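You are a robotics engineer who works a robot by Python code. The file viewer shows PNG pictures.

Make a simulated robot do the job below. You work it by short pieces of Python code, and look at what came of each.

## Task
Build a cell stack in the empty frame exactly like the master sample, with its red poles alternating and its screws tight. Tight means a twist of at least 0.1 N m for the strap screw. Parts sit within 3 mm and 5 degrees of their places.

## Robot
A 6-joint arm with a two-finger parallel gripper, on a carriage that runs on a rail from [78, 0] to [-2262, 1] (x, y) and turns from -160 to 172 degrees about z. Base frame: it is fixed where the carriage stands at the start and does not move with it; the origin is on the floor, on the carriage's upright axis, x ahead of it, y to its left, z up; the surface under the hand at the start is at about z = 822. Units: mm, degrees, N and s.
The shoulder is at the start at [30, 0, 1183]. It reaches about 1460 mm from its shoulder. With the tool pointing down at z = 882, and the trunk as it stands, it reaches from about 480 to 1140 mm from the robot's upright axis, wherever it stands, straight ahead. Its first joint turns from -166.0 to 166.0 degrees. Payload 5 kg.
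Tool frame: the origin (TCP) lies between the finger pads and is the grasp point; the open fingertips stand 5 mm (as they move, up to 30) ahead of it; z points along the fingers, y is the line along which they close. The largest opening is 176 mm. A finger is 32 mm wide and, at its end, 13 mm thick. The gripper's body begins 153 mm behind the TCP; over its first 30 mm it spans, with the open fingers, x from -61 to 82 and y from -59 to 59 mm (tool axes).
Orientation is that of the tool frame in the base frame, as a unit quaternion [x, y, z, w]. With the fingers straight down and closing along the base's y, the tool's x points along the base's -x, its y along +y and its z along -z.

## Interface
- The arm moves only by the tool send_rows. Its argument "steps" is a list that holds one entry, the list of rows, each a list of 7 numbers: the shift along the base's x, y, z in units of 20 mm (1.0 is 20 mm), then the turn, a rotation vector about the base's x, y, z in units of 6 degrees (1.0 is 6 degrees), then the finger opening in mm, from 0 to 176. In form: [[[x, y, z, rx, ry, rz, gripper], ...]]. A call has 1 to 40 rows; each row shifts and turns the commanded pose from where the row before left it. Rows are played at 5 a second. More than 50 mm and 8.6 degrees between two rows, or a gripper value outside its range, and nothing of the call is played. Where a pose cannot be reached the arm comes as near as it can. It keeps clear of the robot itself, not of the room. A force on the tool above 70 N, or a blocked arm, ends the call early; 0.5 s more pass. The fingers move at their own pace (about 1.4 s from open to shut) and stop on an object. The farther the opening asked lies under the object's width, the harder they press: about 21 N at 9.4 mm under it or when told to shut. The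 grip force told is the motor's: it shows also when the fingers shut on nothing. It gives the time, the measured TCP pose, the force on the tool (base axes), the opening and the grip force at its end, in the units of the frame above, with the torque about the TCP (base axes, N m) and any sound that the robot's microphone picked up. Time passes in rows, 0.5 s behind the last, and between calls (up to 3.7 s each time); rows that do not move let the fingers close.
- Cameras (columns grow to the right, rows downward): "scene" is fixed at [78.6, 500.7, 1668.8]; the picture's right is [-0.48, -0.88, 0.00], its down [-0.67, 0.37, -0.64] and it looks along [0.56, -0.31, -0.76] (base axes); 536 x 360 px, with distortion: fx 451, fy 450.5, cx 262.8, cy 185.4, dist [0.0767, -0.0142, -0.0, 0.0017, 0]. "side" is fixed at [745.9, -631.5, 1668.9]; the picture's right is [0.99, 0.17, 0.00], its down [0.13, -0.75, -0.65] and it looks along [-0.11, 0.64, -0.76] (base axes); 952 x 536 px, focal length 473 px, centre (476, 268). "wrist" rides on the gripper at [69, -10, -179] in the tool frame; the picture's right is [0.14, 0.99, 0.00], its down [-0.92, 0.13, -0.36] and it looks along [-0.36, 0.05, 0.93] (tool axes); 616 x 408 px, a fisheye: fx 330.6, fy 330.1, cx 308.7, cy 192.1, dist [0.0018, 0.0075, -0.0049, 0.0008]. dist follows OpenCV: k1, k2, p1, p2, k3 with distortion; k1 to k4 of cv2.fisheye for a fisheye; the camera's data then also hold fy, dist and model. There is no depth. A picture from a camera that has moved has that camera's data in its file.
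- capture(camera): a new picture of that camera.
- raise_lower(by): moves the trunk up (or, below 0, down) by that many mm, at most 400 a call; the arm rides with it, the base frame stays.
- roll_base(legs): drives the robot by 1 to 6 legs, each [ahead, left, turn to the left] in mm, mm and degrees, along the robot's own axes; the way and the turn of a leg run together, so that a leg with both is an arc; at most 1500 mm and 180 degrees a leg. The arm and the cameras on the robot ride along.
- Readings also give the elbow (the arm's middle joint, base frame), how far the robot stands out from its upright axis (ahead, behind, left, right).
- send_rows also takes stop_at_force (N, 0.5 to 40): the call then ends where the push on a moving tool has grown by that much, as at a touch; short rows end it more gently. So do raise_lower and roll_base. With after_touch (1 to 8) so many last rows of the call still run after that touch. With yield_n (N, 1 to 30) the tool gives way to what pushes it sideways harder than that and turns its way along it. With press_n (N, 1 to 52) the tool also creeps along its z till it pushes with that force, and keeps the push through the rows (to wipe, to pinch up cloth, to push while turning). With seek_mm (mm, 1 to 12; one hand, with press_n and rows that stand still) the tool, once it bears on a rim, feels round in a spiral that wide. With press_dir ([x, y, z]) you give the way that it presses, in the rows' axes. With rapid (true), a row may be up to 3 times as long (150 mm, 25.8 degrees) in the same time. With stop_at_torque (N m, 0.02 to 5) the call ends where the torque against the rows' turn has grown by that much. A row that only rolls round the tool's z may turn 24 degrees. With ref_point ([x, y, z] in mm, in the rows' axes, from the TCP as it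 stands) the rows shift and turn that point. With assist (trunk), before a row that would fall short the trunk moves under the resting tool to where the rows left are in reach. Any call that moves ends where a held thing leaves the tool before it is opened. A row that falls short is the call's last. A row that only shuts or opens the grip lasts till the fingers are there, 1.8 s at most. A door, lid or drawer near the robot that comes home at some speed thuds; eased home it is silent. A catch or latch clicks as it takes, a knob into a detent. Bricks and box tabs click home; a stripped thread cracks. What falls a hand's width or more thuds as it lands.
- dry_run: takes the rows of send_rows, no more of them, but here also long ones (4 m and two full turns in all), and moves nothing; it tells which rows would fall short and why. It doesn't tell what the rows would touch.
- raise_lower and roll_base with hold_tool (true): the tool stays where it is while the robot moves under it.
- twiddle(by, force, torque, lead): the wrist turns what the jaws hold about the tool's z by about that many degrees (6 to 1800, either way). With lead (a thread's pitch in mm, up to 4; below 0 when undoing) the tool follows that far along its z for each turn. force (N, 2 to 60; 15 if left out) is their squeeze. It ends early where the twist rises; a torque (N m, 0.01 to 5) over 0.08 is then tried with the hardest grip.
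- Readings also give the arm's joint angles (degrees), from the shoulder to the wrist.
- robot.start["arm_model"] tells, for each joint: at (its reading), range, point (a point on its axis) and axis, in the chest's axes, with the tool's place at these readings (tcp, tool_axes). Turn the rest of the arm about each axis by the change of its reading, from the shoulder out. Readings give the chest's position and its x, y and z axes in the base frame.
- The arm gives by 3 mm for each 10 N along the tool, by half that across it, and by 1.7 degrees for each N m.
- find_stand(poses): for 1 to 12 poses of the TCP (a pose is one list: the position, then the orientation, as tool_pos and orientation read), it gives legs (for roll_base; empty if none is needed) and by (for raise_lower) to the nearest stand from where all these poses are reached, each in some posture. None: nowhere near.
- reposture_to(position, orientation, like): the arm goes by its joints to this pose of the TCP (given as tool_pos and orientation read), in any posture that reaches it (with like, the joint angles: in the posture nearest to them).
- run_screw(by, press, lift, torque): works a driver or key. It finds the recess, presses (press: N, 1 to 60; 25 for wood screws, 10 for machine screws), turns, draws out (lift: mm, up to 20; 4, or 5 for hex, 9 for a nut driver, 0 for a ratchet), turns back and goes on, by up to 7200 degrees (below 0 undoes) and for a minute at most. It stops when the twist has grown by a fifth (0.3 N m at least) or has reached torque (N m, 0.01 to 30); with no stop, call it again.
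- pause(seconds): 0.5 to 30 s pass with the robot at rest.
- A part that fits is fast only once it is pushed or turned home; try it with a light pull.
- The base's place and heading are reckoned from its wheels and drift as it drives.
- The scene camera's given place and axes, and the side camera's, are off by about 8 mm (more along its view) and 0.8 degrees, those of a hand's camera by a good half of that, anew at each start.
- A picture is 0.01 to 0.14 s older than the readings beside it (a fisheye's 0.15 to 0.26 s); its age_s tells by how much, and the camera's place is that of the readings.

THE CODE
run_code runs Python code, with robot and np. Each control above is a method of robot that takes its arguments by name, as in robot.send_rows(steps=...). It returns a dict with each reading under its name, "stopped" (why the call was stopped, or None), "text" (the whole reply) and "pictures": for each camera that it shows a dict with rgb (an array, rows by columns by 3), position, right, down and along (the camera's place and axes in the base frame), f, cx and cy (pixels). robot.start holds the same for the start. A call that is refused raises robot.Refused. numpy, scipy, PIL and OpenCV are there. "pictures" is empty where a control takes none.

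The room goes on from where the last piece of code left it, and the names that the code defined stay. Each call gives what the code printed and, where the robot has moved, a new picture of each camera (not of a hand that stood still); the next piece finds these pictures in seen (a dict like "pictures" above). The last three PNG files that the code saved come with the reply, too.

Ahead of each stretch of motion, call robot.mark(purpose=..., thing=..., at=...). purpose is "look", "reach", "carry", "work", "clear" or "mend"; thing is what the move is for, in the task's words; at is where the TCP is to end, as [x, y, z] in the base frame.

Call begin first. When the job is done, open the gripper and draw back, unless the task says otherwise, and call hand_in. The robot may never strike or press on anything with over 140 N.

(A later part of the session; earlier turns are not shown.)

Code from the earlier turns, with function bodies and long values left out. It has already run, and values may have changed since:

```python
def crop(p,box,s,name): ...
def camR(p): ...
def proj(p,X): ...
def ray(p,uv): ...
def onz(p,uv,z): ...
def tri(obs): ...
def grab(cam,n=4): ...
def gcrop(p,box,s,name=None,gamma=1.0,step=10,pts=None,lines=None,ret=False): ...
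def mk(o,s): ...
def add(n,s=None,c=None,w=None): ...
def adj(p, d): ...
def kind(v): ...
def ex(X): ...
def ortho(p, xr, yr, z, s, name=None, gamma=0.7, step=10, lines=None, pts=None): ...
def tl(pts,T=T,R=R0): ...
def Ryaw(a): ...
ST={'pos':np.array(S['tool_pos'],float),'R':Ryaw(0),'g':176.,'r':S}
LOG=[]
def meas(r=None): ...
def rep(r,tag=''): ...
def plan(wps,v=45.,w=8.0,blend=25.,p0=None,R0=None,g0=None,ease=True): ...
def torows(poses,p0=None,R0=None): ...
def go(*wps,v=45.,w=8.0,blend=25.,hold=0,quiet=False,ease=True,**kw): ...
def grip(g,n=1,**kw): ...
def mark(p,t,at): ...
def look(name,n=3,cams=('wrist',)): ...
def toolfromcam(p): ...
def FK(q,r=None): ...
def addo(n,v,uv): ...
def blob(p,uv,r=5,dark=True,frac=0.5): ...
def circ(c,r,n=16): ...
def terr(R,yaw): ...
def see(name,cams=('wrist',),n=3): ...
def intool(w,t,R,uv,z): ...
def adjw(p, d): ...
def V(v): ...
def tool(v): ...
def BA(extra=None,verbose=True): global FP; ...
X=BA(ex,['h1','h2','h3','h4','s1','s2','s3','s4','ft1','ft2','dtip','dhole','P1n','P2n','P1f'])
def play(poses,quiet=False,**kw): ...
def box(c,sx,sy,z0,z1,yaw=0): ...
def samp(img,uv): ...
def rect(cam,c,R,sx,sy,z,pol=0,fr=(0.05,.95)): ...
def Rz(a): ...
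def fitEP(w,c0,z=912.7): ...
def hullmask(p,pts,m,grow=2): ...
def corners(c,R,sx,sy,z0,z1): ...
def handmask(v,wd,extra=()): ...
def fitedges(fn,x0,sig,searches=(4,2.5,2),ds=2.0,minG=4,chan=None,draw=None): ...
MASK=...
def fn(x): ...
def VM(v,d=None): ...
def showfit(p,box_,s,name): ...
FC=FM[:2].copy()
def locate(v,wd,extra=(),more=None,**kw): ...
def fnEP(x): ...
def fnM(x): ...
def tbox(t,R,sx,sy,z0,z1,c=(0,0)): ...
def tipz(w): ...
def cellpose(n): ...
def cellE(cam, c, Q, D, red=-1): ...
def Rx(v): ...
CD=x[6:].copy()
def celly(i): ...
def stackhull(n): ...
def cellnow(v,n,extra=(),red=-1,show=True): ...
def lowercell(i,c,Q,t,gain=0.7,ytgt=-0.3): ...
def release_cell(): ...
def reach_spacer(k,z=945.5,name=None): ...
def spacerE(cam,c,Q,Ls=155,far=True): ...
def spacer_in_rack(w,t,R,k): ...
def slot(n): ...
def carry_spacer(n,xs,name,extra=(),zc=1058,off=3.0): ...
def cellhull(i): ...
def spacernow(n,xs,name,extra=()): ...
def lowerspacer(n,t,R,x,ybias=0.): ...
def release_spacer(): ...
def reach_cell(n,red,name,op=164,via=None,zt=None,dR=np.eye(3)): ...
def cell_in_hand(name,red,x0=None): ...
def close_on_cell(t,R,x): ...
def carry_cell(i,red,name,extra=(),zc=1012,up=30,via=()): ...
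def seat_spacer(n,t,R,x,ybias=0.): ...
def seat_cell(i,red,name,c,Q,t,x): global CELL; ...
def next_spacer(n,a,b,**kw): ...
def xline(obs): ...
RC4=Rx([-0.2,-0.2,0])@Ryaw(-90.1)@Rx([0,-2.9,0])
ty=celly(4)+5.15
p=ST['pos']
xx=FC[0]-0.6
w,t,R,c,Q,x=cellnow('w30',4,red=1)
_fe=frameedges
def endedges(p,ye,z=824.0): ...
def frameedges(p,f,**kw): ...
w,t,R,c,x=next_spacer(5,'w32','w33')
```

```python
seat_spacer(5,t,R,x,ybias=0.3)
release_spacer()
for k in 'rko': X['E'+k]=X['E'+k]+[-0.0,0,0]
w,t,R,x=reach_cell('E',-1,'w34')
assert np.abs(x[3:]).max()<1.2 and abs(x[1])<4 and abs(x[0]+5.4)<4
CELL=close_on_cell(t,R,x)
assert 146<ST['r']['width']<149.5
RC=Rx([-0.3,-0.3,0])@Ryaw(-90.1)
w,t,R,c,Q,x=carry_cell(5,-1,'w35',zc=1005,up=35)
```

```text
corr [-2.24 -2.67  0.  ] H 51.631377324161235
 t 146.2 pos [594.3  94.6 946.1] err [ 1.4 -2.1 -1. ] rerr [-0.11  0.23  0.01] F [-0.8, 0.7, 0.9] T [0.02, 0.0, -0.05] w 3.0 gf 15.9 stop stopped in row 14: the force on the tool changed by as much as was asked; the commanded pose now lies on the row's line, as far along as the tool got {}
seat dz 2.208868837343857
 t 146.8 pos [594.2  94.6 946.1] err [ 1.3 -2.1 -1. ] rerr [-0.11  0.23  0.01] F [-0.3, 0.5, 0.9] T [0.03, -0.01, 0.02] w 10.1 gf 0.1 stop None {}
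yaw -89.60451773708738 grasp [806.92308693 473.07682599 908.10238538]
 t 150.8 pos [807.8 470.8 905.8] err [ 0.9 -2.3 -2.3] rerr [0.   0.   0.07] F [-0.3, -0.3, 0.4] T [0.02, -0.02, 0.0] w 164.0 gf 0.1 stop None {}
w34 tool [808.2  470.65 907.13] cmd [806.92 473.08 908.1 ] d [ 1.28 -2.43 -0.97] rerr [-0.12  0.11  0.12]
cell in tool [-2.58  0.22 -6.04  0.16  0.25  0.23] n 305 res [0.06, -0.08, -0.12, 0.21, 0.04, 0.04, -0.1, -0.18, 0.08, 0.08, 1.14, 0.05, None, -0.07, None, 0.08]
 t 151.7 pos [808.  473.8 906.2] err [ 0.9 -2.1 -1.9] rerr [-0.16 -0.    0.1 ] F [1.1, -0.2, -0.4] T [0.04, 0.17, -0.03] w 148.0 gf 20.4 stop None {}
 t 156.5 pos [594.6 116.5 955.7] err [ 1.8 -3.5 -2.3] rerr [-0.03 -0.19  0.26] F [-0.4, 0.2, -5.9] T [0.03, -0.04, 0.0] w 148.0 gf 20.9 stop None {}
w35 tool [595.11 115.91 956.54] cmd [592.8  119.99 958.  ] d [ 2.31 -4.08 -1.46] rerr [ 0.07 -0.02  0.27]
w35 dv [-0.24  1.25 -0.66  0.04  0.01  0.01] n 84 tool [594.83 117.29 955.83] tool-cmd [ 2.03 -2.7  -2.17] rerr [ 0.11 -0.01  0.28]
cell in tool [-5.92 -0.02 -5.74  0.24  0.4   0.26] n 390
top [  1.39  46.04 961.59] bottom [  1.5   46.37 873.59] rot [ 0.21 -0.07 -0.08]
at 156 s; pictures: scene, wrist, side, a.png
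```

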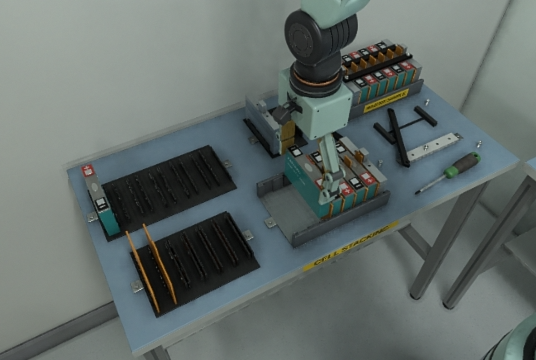

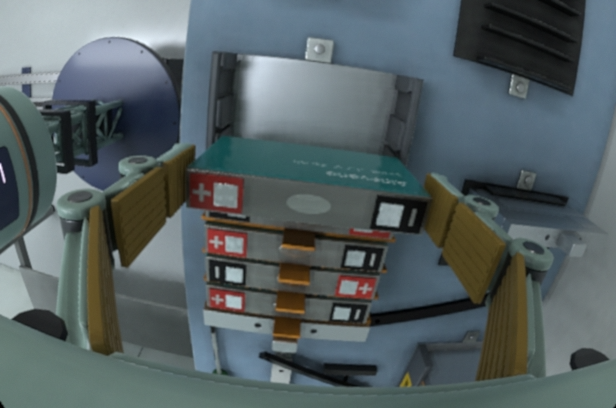

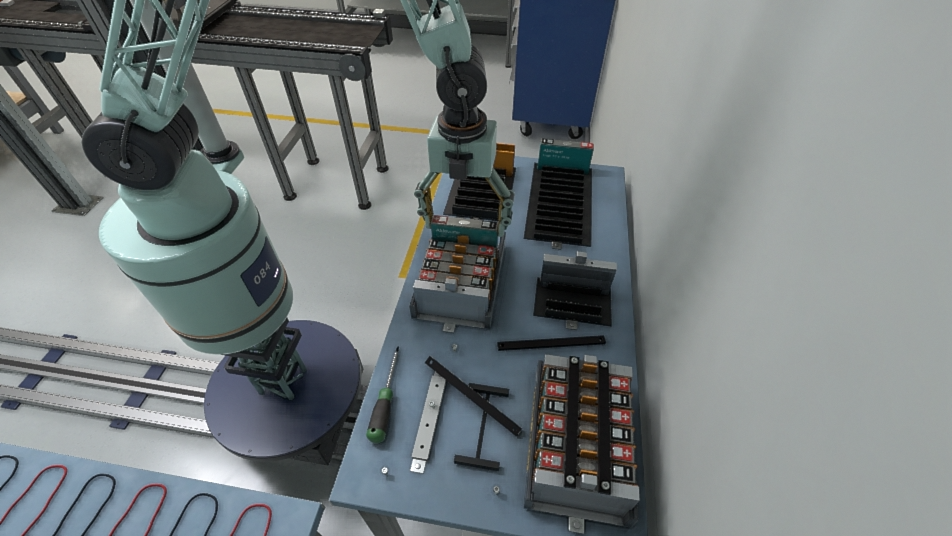

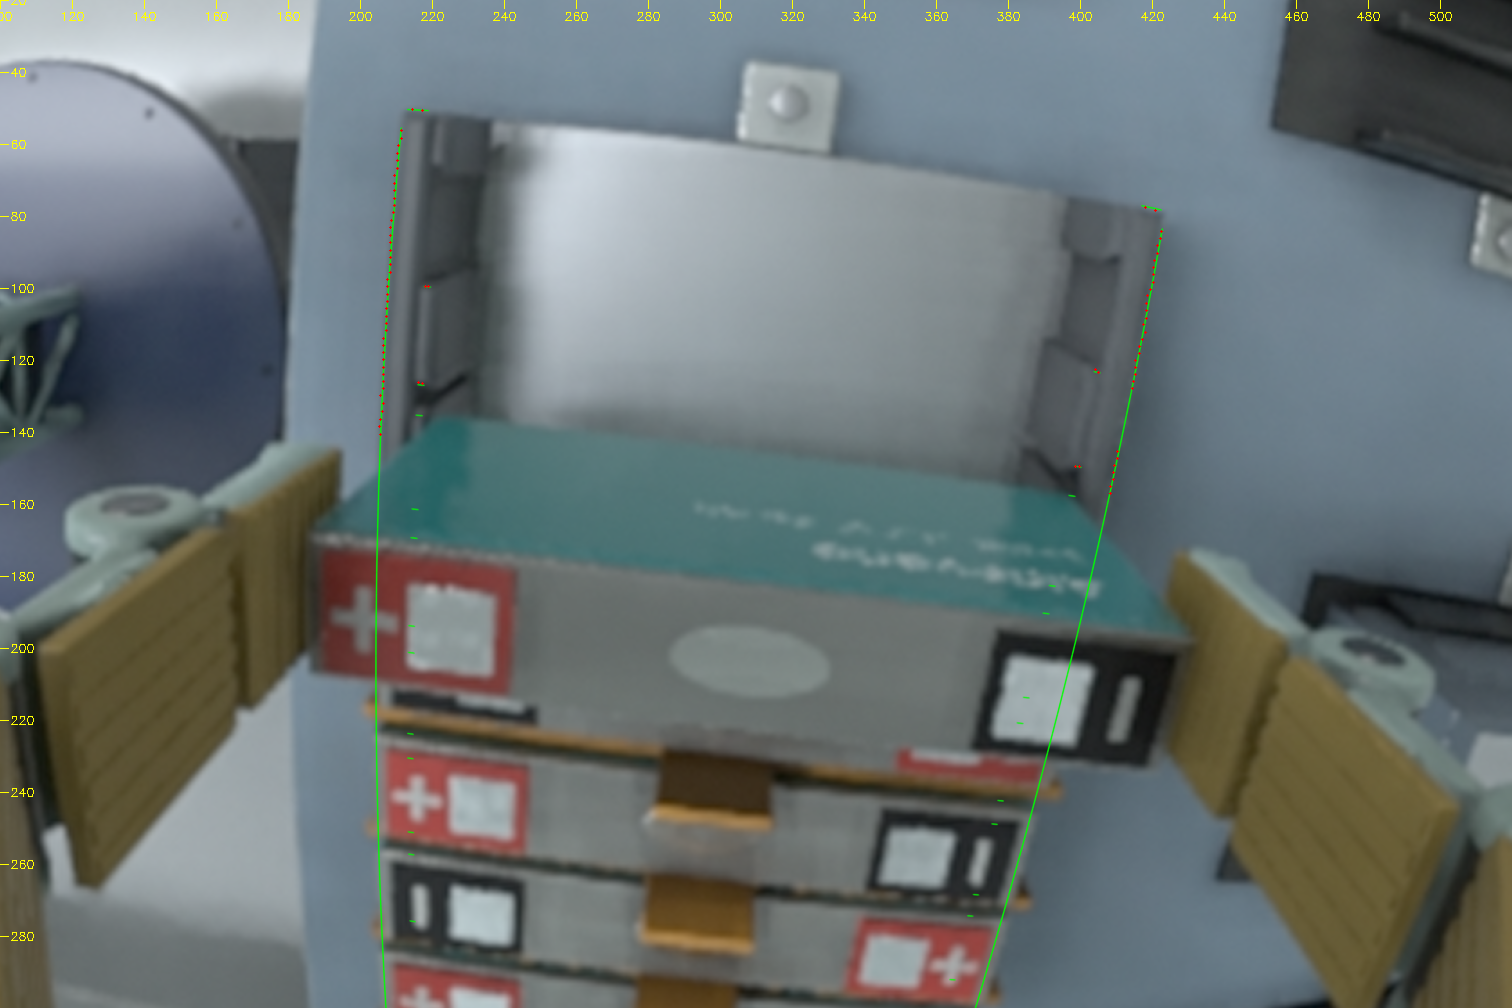

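```python
_loc=locate
def locate(v,wd,extra=(),more=None,sync=True,**kw):
    w,t,R=_loc(v,wd,extra,more,**kw)
    if sync: ST['pos']=ST['pos']+0.8*(t-ST['pos'])
    return w,t,R
ST['pos']=t.copy()
def lowercell(i,c,Q,t,gain=0.7,ytgt=-0.3):
    e=terr(Q,-90)*[gain,gain,gain]; dR=Rx(-e); Rn=dR@ST['R']
    mid=t+dR@(c+Q@[0,0,55]-t); d=np.array([FC[0]-mid[0],celly(i)+ytgt-mid[1],0]); print('corr',d.round(2),-e)
    zb=(c+Q@[0,0,88])[2]; p=ST['pos']+d; H=zb-824; o=np.clip(-d[1],0.6,1.8)
    return go((p+[0,o,-3],Rn,None,2.5),(p+[0,min(o,1.2),-H+14],None,None,5),(p+[0,0,-H+4],None,None,3),(p+[0,0,-H-6],None,None,2),blend=1,ease=False,stop_at_force=6)
seat_cell(5,-1,'w36',c,Q,t,x)
```

```text
corr [-1.42 -0.57  0.  ] [-0.147  0.049  0.056]
 t 160.0 pos [592.8 118.6 905.9] err [-0.6  1.9 -1. ] rerr [-0.2   0.09  0.2 ] F [1.4, -0.9, -4.5] T [0.12, 0.31, 0.0] w 148.0 gf 20.8 stop stopped in row 15: the force on the tool changed by as much as was asked; the commanded pose now lies on the row's line, as far along as the tool got {}
w36 tool [594.34 117.62 908.19] cmd [593.41 116.72 906.9 ] d [0.94 0.91 1.29] rerr [-0.18  0.12  0.39]
w36 dv [-1.21  0.76 -0.54  0.03  0.03 -0.03] n 94 tool [592.99 118.46 907.6 ] tool-cmd [-0.42  1.75  0.7 ] rerr [-0.15  0.15  0.36]
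cell in tool [-6.09 -0.02 -5.73  0.15  0.59  0.25] n 360
top [ -0.41  47.09 913.4 ] bottom [ -0.48  47.09 825.4 ] rot [-0.    0.05  0.07]
Traceback (most recent call last):
  File "code57", line 13, in <module>
    seat_cell(5,-1,'w36',c,Q,t,x)
    ~~~~~~~~~^^^^^^^^^^^^^^^^^^^^
  File "code46", line 7, in seat_cell
    assert abs(c[2]-913.2)<1.5 and -1.2<c[1]-celly(i)<0.45 and abs(c[0]-FC[0])<1.2 and abs(terr(Q,-90)[2])<0.45, 'check the cell'
           ^^^^^^^^^^^^^^^^^^^^^^^^^^^^^^^^^^^^^^^^^^^^^^^^^^^^^^^^^^^^^^^^^^^^^^^^^^^^^^^^^^^^^^^^^^^^^^^^^^^^
AssertionError: check the cell
at 160 s; pictures: scene, wrist, side, a.png
```

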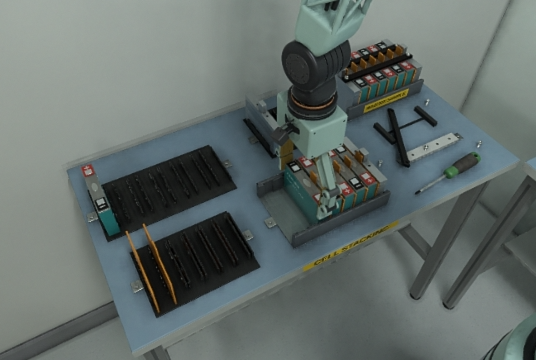

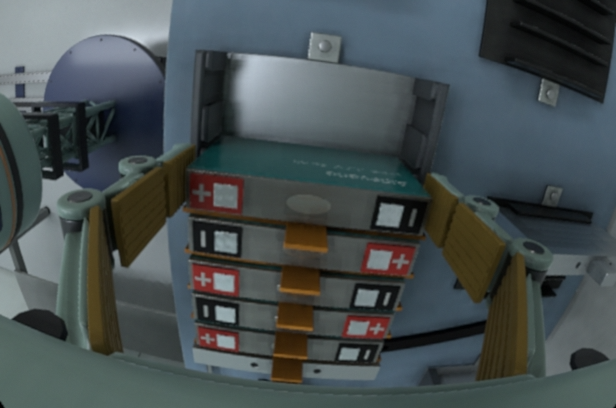

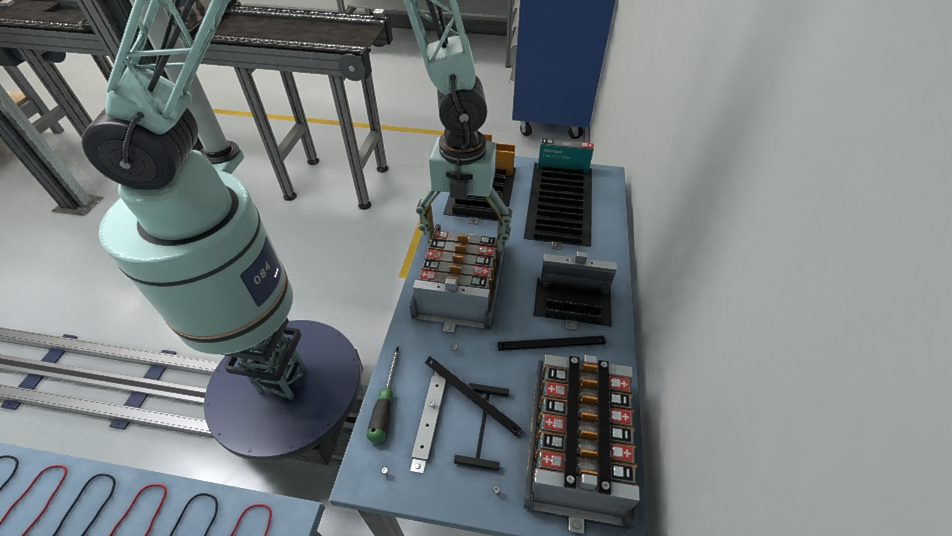

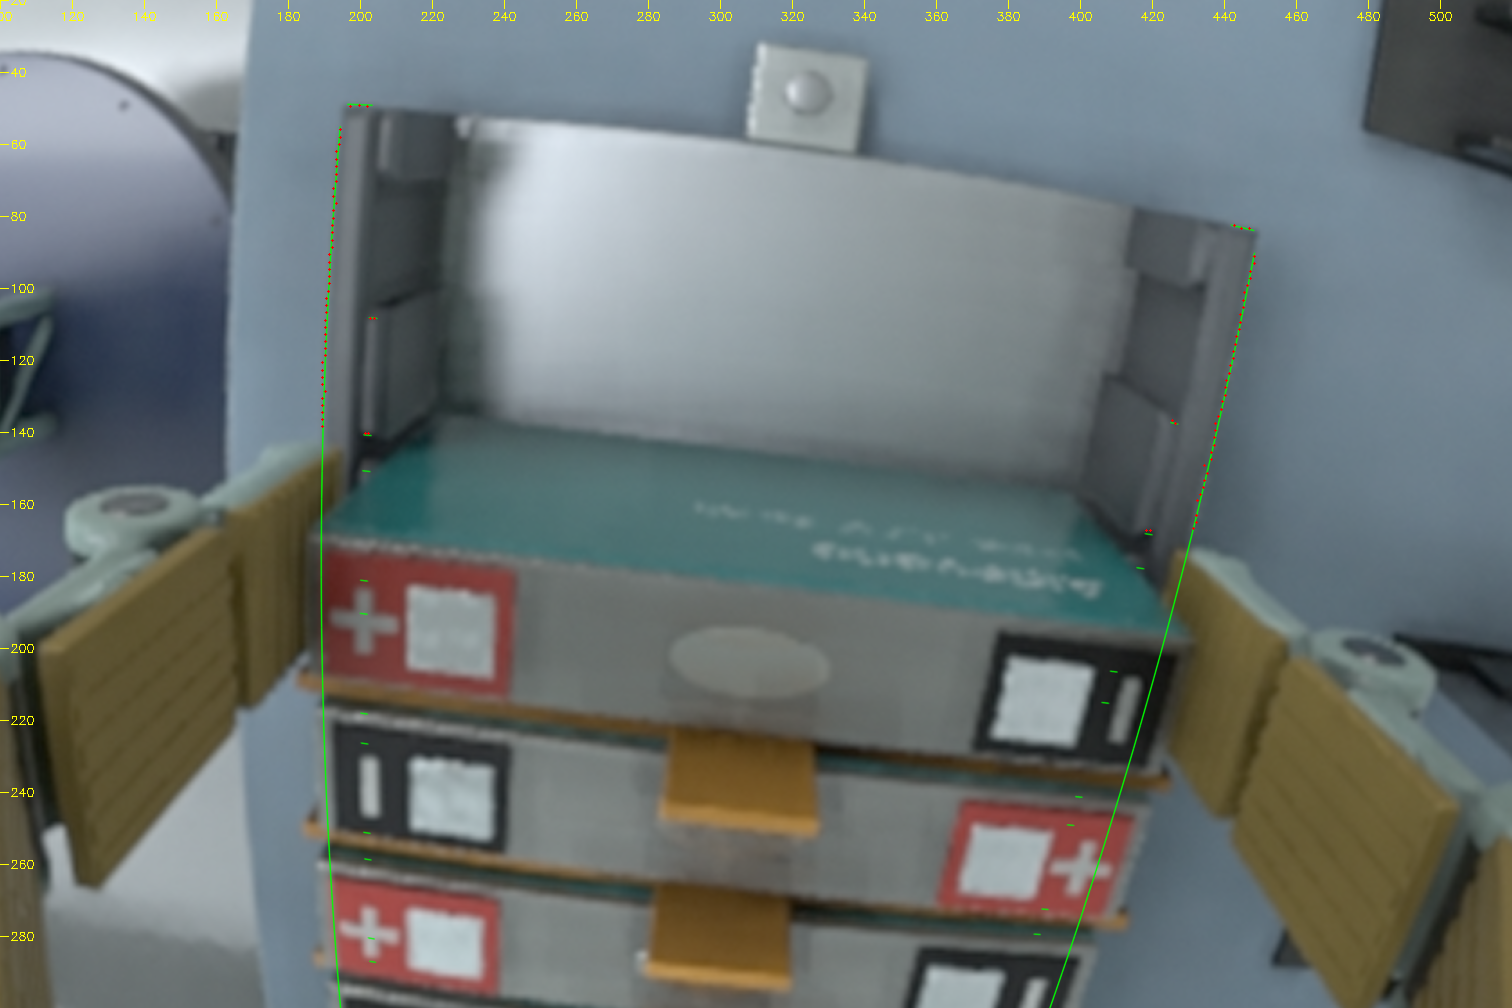

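```python
p=ST['pos']
r=go((p+[0.3,-0.6,0.8],),(p+[0.3,-1.9,0.8],),(p+[0.3,-1.9,0],),v=1.0,blend=.1,ease=False,hold=2)
see('w37'); w,t,R,c,Q,x=cellnow('w37',5,red=-1)
```

```text
t 161.3 pos [591.7 115.3 906.1] err [-1.7 -0.9 -1.4] rerr [-0.12  0.17  0.12] F [0.9, 2.3, -6.5] T [0.07, -0.12, -0.02] w 148.0 gf 20.0 stop None {}
w37 tool [593.08 116.17 908.04] cmd [593.37 116.21 907.46] d [-0.3  -0.04  0.58] rerr [0.01 0.18 0.18]
w37 dv [ 0.13  0.06 -0.36 -0.   -0.   -0.01] n 95 tool [593.2  116.23 907.69] tool-cmd [-0.17  0.02  0.22] rerr [0.01 0.18 0.17]
cell in tool [-6.07  0.04 -5.81  0.34  0.62  0.27] n 356
top [ -0.16  44.86 913.55] bottom [ -0.57  45.15 825.55] rot [ 0.19  0.27 -0.15]
at 161 s; pictures: scene, wrist, side, a.png
```

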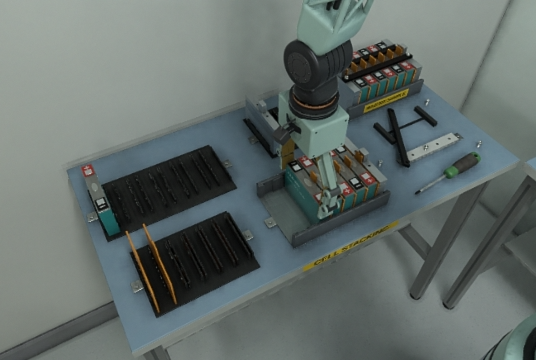

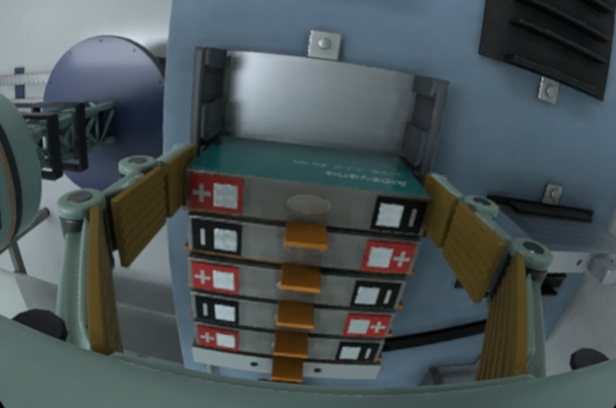

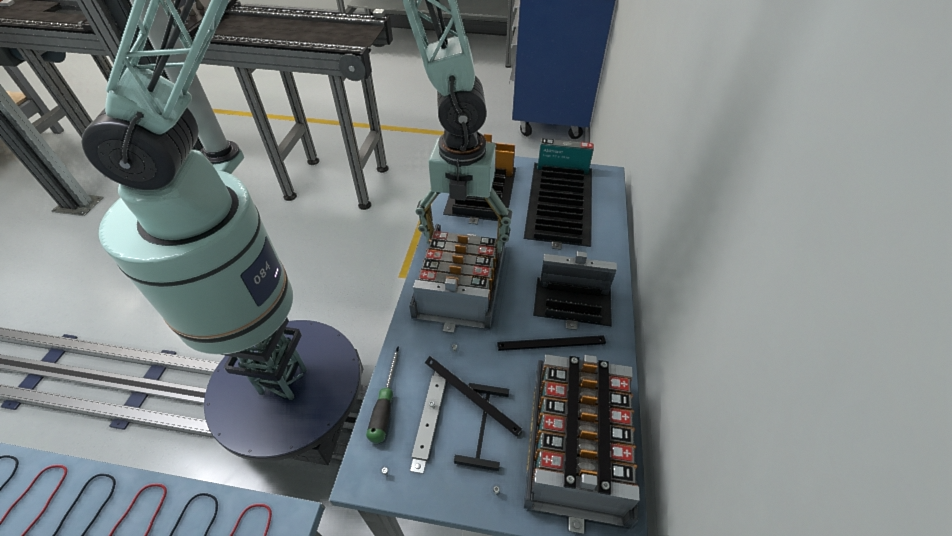

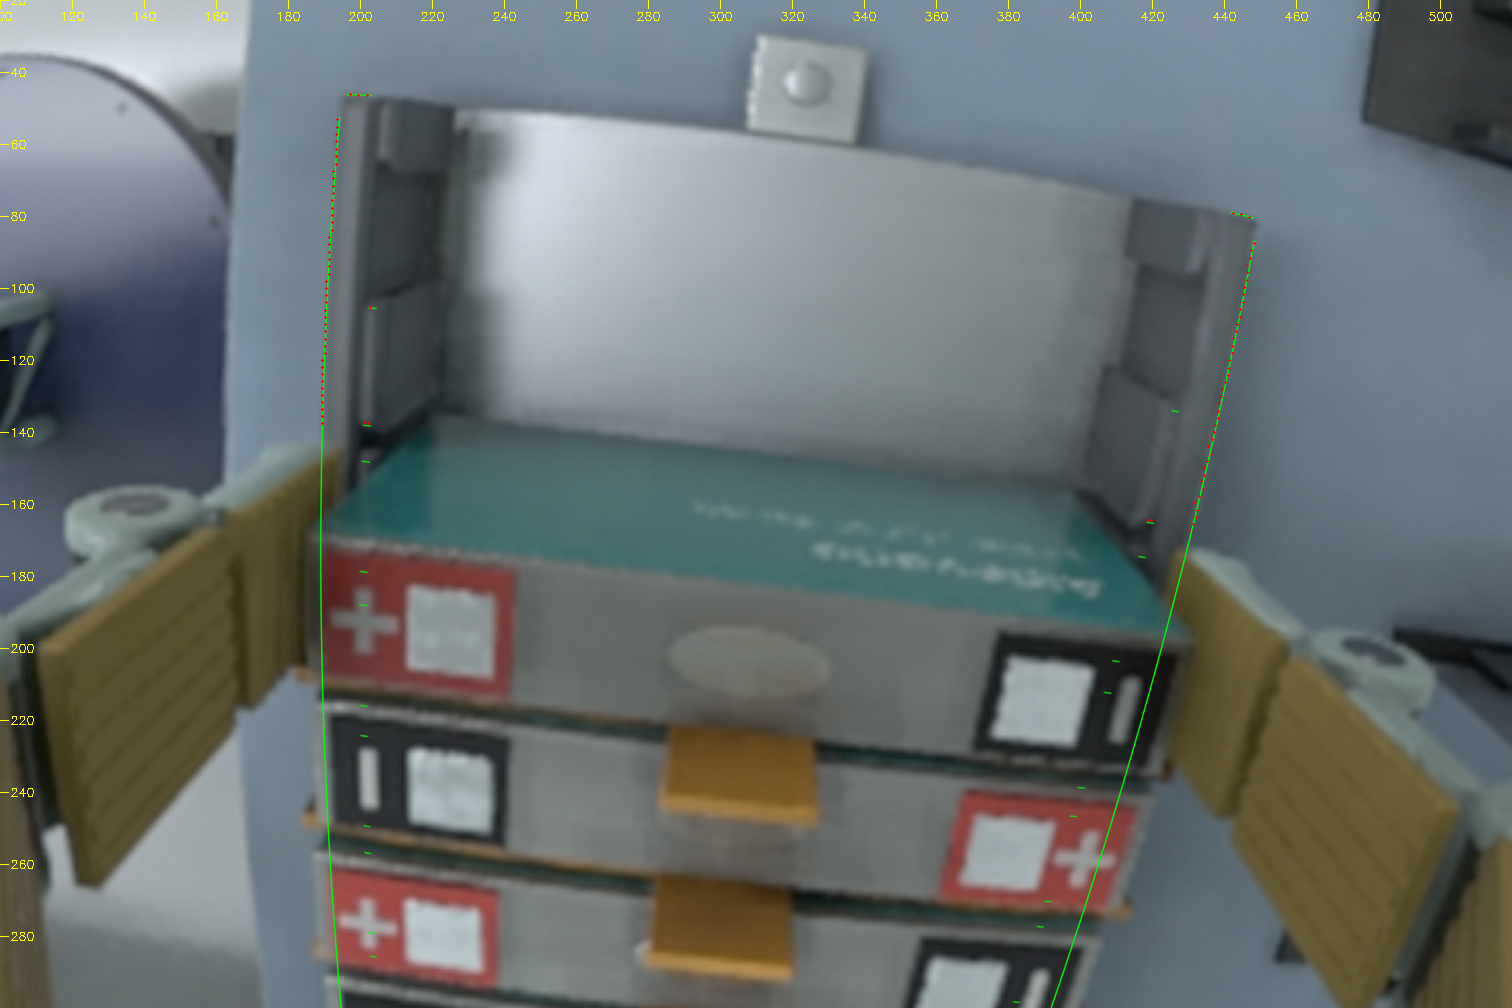

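```python
release_cell()
w,t,R,c,x=next_spacer(6,'w38','w39')
```

```text
t 163.3 pos [593.7 115.5 906.6] err [ 0.5 -0.7 -0. ] rerr [-0.04  0.09  0.12] F [0.9, -0.3, 0.1] T [-0.02, 0.03, 0.01] w 162.2 gf 0.1 stop None {}
 t 166.5 pos [590.8 428.2 992. ] err [2.3 0.  0. ] rerr [-0.58 -0.09 -5.12] F [0.7, 1.0, -0.5] T [-0.3, 0.03, -0.05] w 93.9 gf 0.2 stop stopped in row 14: the held thing left the tool; the commanded pose is now the measured one {}
w38 tool [590.19 425.8  994.48] cmd [588.48 428.16 992.  ] d [ 1.71 -2.36  2.48] rerr [-0.66 -0.22 -5.12]
spacer in tool [13.38 38.05 84.74 -1.45] [(2, -0.1), (32, 0.35), (28, -0.46), (0, None), (1, 3.43), (0, None)]
Traceback (most recent call last):
  File "code59", line 3, in <module>
    w,t,R,c,x=next_spacer(6,'w38','w39')
              ~~~~~~~~~~~^^^^^^^^^^^^^^^
  File "code46", line 11, in next_spacer
    assert abs(xs[0])<3 and abs(xs[1]+(2.4 if n!=5 else -2.4))<2.5 and 32.5<xs[2]<38
           ^^^^^^^^^^^^^^^^^^^^^^^^^^^^^^^^^^^^^^^^^^^^^^^^^^^^^^^^^^^^^^^^^^^^^^^^^
AssertionError
at 167 s; pictures: scene, wrist, side, a.png
```

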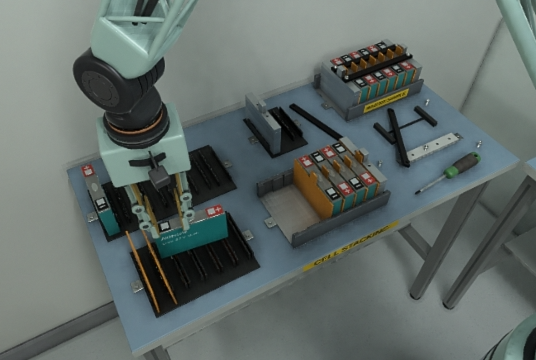

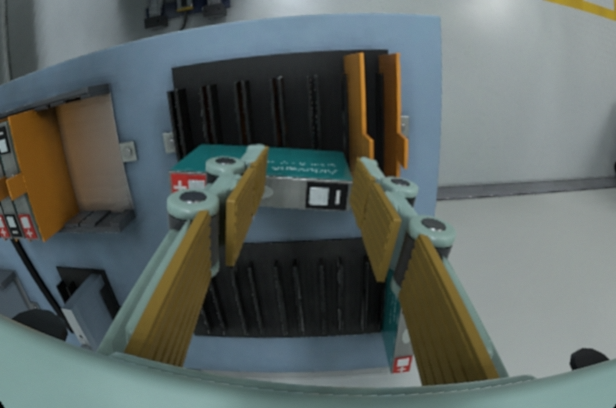

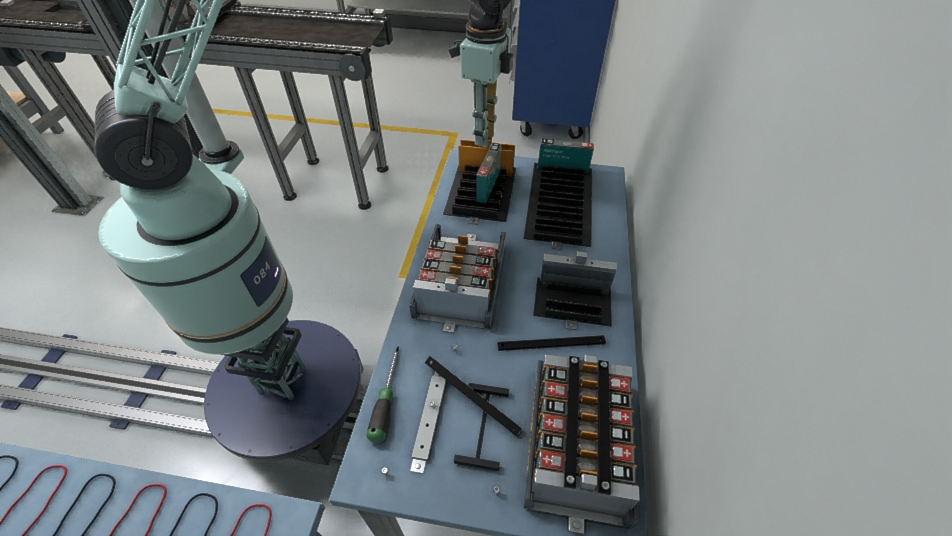

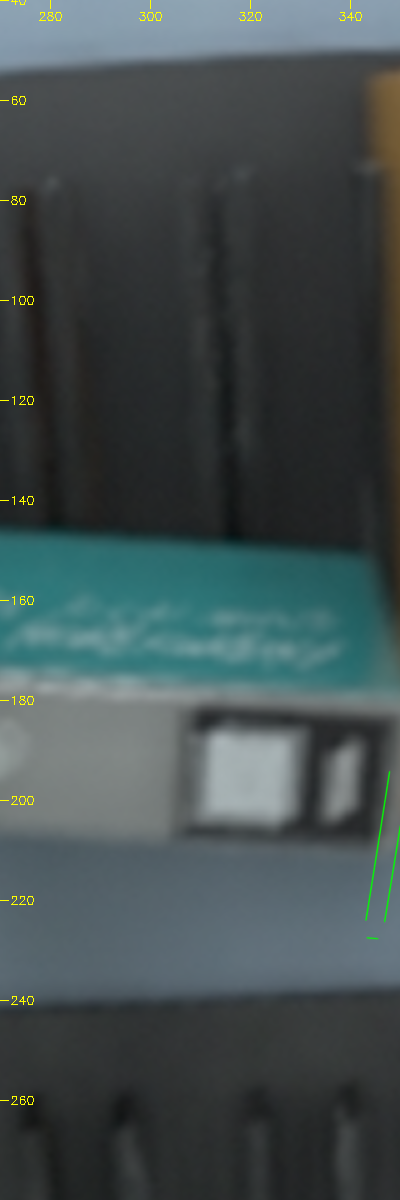

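```python
print(LOG[-1])
r=robot.pause(seconds=0.5); ST['r']=r; ST['pos'],ST['R']=meas(r); rep(r)
w,t,R=see('w39',('wrist','side','scene'),4)
gcrop(w,(0,30,460,270),3.4,'a.png',0.7,step=20)
gcrop(V('side39'),(400,120,530,335),6,'b.png',0.7)
gcrop(V('scene39'),(110,135,400,325),5,'c.png',0.7)
```

```text
clock: 166.5
tool_pos: [590.8, 428.2, 992.0]
orientation: [0.093, 0.996, -0.005, 0.001]
force: [0.7, 1.0, -0.5]
torque: [-0.3, 0.03, -0.05]
width: 93.9
gripper_force: 0.2
joint angles: [-37.5, 34.6, 0.0, 111.7, -0.8, 34.0, 48.9]
elbow: [347.8, 244.1, 1691.6]
joints allow a turn about the tool's z of: [120.0, -220.0]
trunk travel left (down, up): [-150.0, 200.0]
robot x, y, heading: [-1.3, 0.8, -0.1]
stands out: [662.0, 2492.0, 504.0, 247.0]
chest position: [-0.1, 0.4, 1183.1]
chest axes: [[1.0, 0.0004, -0.0003], [-0.0004, 1.0, -0.001], [0.0003, 0.001, 1.0]]
stopped in row 14: the held thing left the tool; the commanded pose is now the measured one
 t 167.5 pos [589.6 424.1 993. ] err [0. 0. 0.] rerr [0. 0. 0.] F [-0.8, -0.2, 0.4] T [0.03, 0.01, 0.01] w 15.7 gf 0.0 stop None {}
w39 tool [591.53 424.64 994.32] cmd [589.6 424.1 993. ] d [1.93 0.54 1.32] rerr [-0.06  0.03 -0.  ]
at 168 s; pictures: scene, wrist, side, a.png, b.png, c.png
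```

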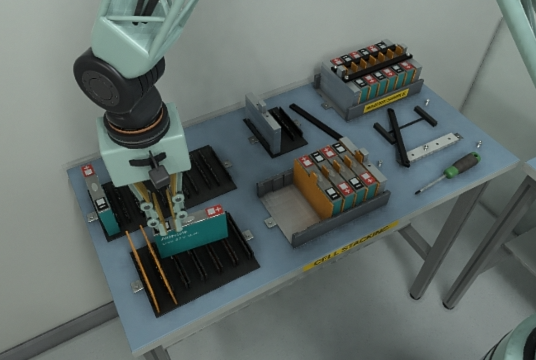

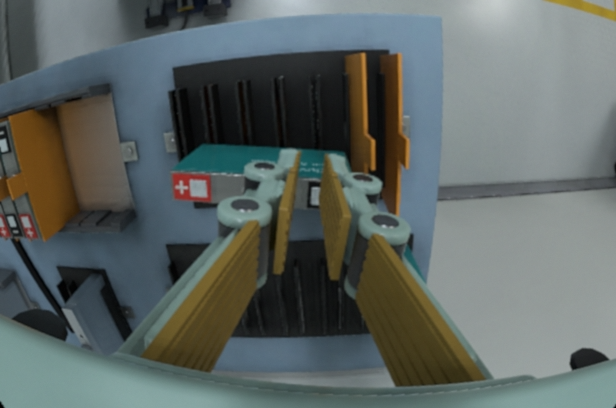

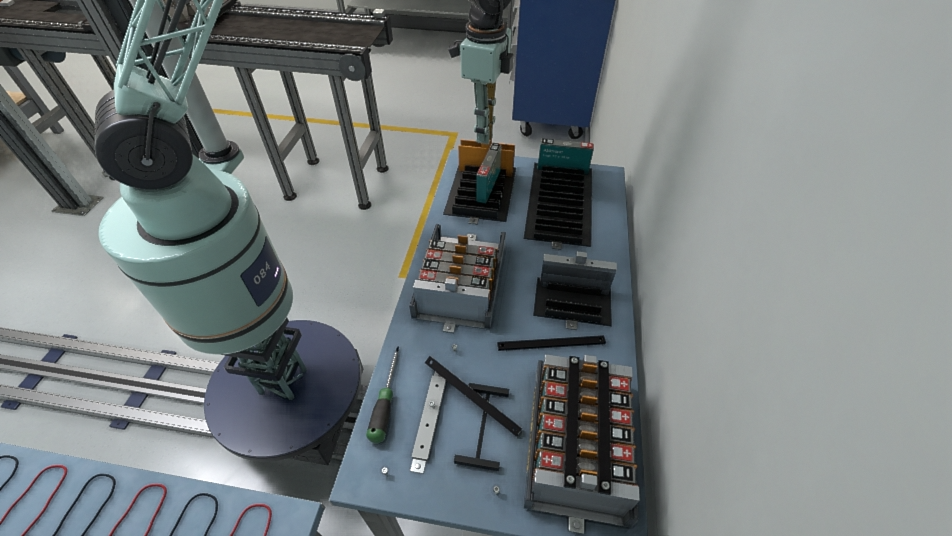

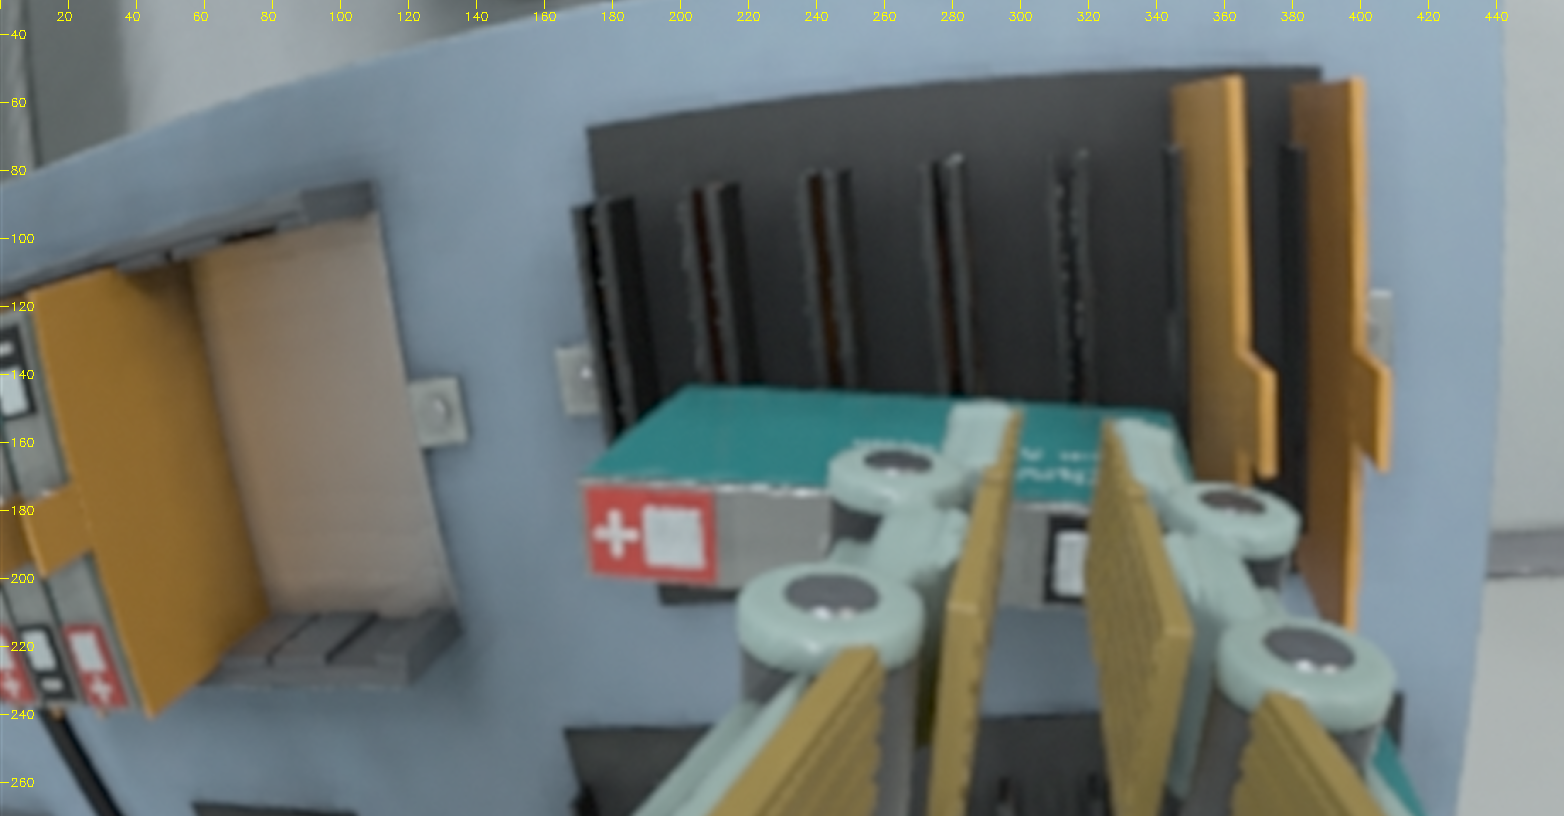

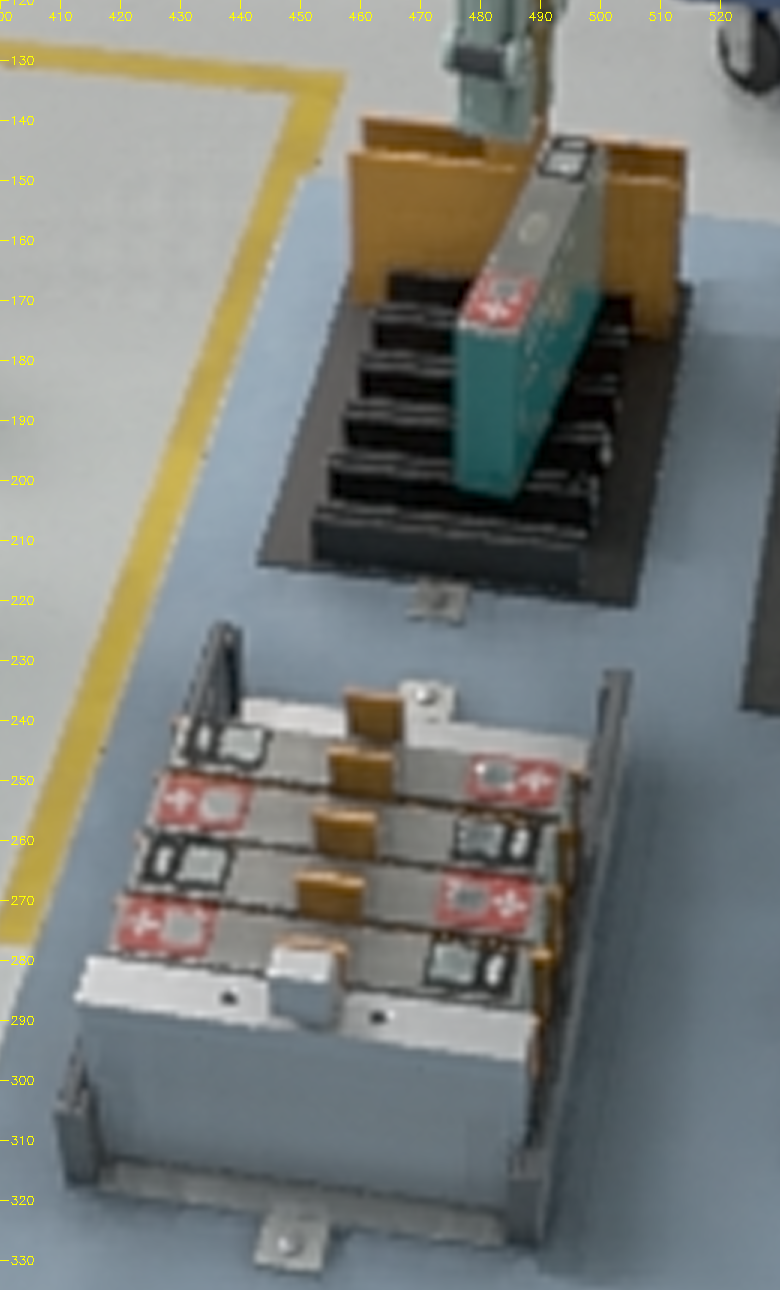

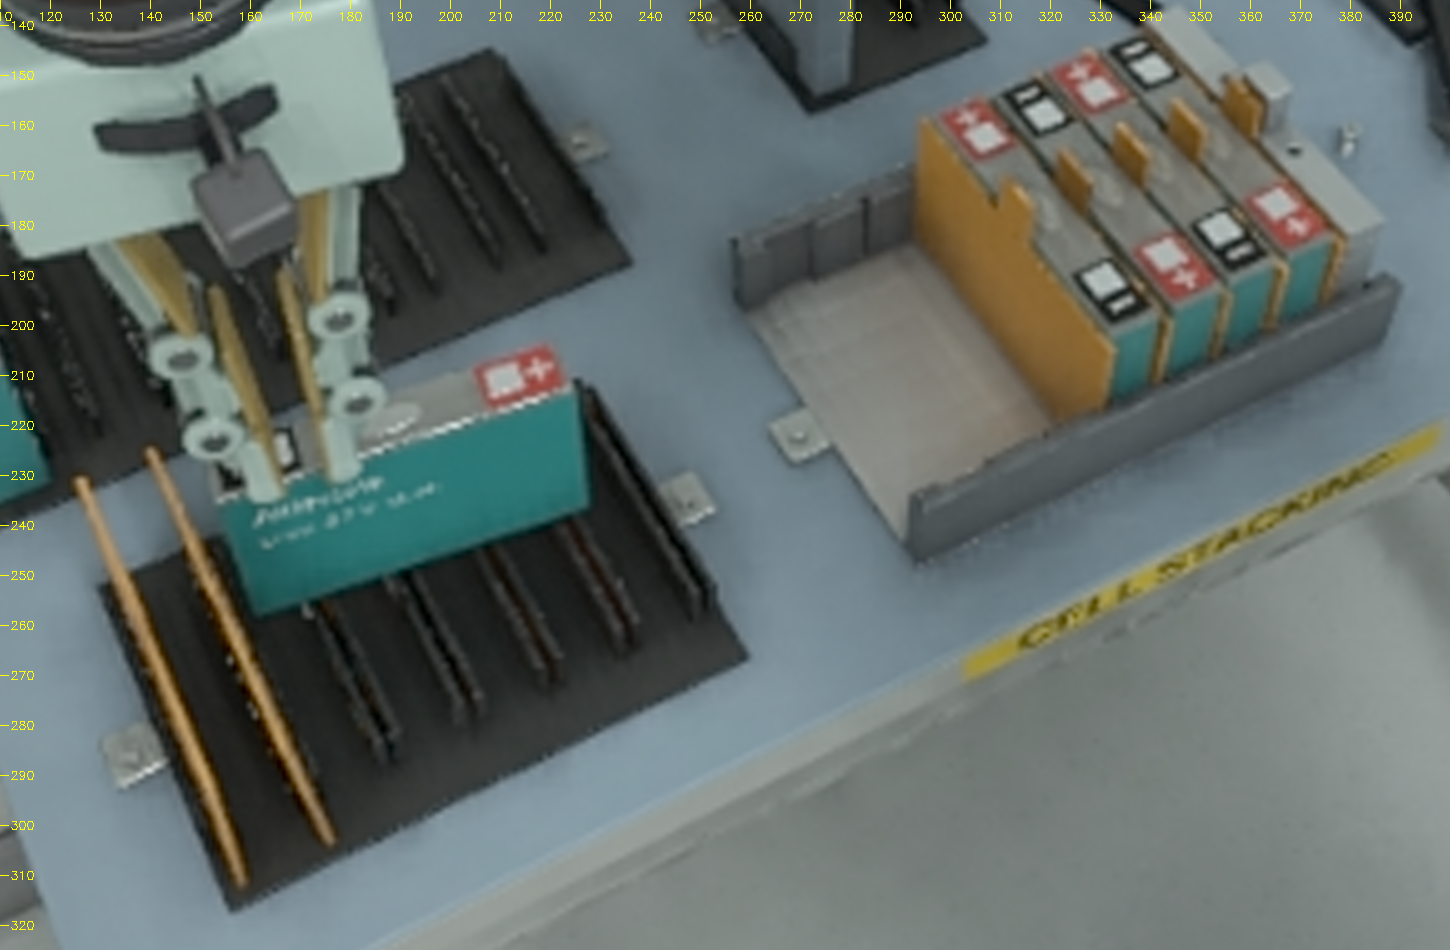

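```python
sc,sd=V('scene39'),V('side39')
Wq=mk((0,30),3.4);Sq=mk((400,120),6);Cq=mk((110,135),5)
red,e=tri([(w,Wq(673,537)),(sd,Sq(507,290)),(sc,Cq(503,381))]); print(red,e)
blk,e=tri([(sd,Sq(563,161)),(V('w38'),(319.6,195.2))]); print(blk,e)
d=red-blk; yaw=np.degrees(np.arctan2(d[1],d[0]))+90; c0=(red+blk)/2-[0,0,2]; print(yaw,c0)
MASK['w39']=handmask('w39',16); wm=VM('w39')
def f(x):
    Q=Ryaw(yaw)@Rx(x[3:6]); return cellE(wm,x[:3],Q,CD,-1)+cellE(sc,x[:3],Q,CD,-1)
x,info=fitedges(f,np.r_[c0,0,0,0],[3,3,3,2,2,2],searches=(4,3,2)); print(x.round(2),info)
showfit(wm,(150,110,420,230),5.5,'a.png')
cE=x[:3].copy(); QE=Ryaw(yaw)@Rx(x[3:6]); print(terr(QE,0), 'ends',cE+QE@[0,74,0],cE+QE@[0,-74,0])
print('tab6',onz(w,Wq(1270,370),933),onz(w,Wq(1268,476),933),'tab7',onz(w,Wq(1385,365),933), 'body6',onz(w,Wq(1234,80),909.5))
```

```text
[604.97713393 335.44839878 939.73467091] [array([ 0.1, -0.7]), array([-0. ,  0.1]), array([-0.1, -0.3])]
[615.32938636 431.37427764 940.32051718] [array([ 0., -0.]), array([-0.1, -0.2])]
-6.15948119416835 [610.15326014 383.41133821 938.02759404]
[611.61 382.88 937.28   0.94   0.54   1.07] [(10, -0.06), (11, -0.48), (15, -0.55), (17, 0.24), (18, 0.15), (12, 0.32), (0, None), (3, 0.22), (3, -0.17), (0, None), (21, -0.11), (14, 0.22), (13, 0.11), (3, -0.0), (9, 0.16), (7, 0.18), (3, 0.2), (3, -0.55), (7, -0.35), (7, 1.12), (10, -0.84), (4, -0.78), (4, -0.66), (2, 0.22), (7, -0.09), (10, 0.56), (10, -0.5), (11, 0.12), (11, -0.34), (9, -0.66), (11, -0.07), (7, -0.64)]
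[-0.91  0.59 -7.23] ends [620.91429151 456.28225419 936.06514366] [602.30156603 309.47757022 938.50465474]
tab6 [576.45598511 472.84959887 933.        ] [601.04366367 472.35683719 933.        ] tab7 [576.12405105 499.21344497 933.        ] body6 [512.1692224  470.24389245 909.5       ]
at 168 s; pictures: a.png
```

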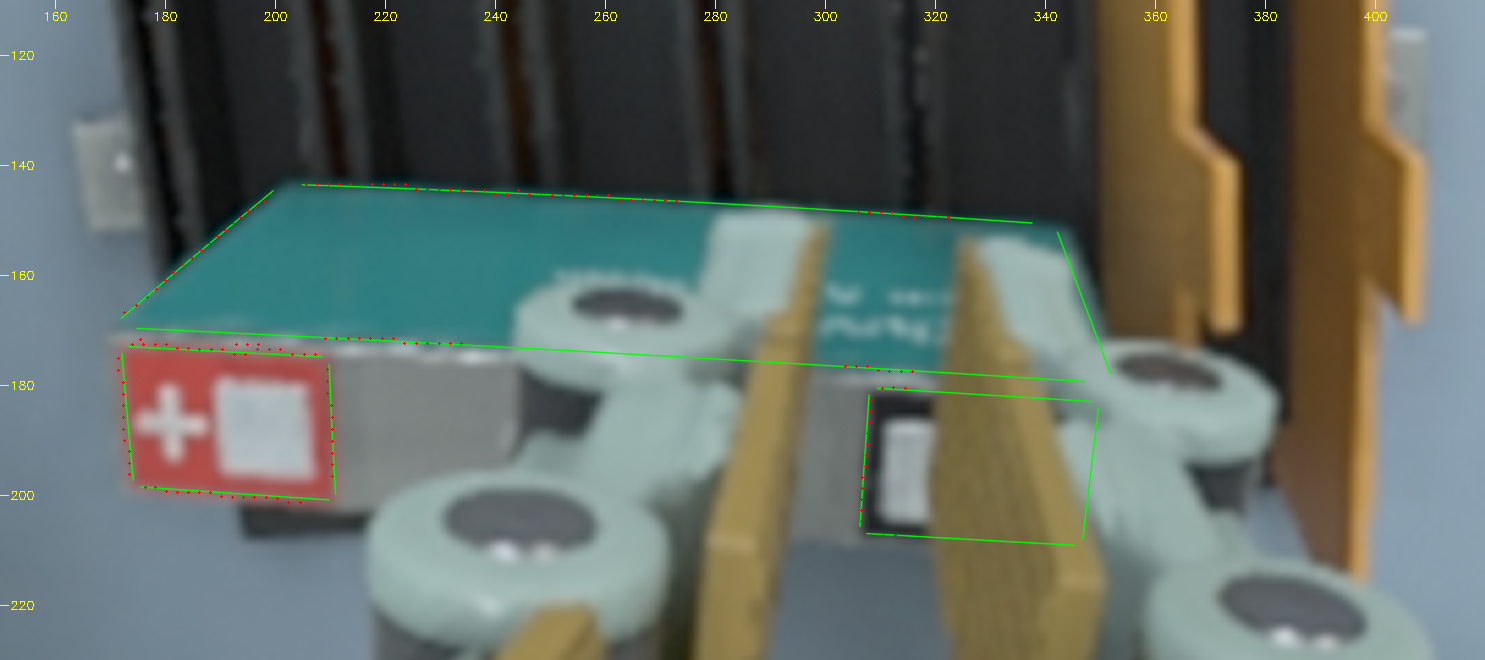

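```python
ST['pos'],ST['R']=t.copy(),R.copy(); ST['g']=16.
Rg=Ryaw(-7.0); g=np.r_[611.3,383,933]+Rg@[4.8,0,0]
mark('mend','dropped cell',g)
go(([g[0],g[1],985],Rg,156,12),([g[0],g[1],960],None,156,8),hold=3)
w,t,R,x=cell_in_hand('w40',-1,[-4.8,0,22.5,0,0,0])
print('cell',t+R@x[:3],terr(R@Rx(x[3:6]),0))
gcrop(w,(380,100,500,230),9,'b.png',0.7)
```

```text
t 169.8 pos [605.1 383.  959.3] err [-1.4 -0.6 -0.7] rerr [-0.11  0.01  0.12] F [0.9, 0.5, -0.4] T [0.0, 0.0, 0.03] w 155.7 gf 0.1 stop None {}
w40 tool [608.07 384.73 959.7 ] cmd [606.54 383.58 960.  ] d [ 1.53  1.14 -0.3 ] rerr [-0.21  0.08  0.11]
cell in tool [-4.66 -0.37 21.25  0.19  0.29  0.27] n 342 res [0.06, 0.12, -0.1, 0.2, -0.21, -0.03, -0.15, -0.04, -0.26, 0.19, -0.0, 0.13, 0.08, 0.03, 0.09, 0.24]
cell [612.62279148 383.72034883 938.43906362] [-0.39  0.37 -7.17]
at 170 s; pictures: scene, wrist, side, a.png, b.png
```

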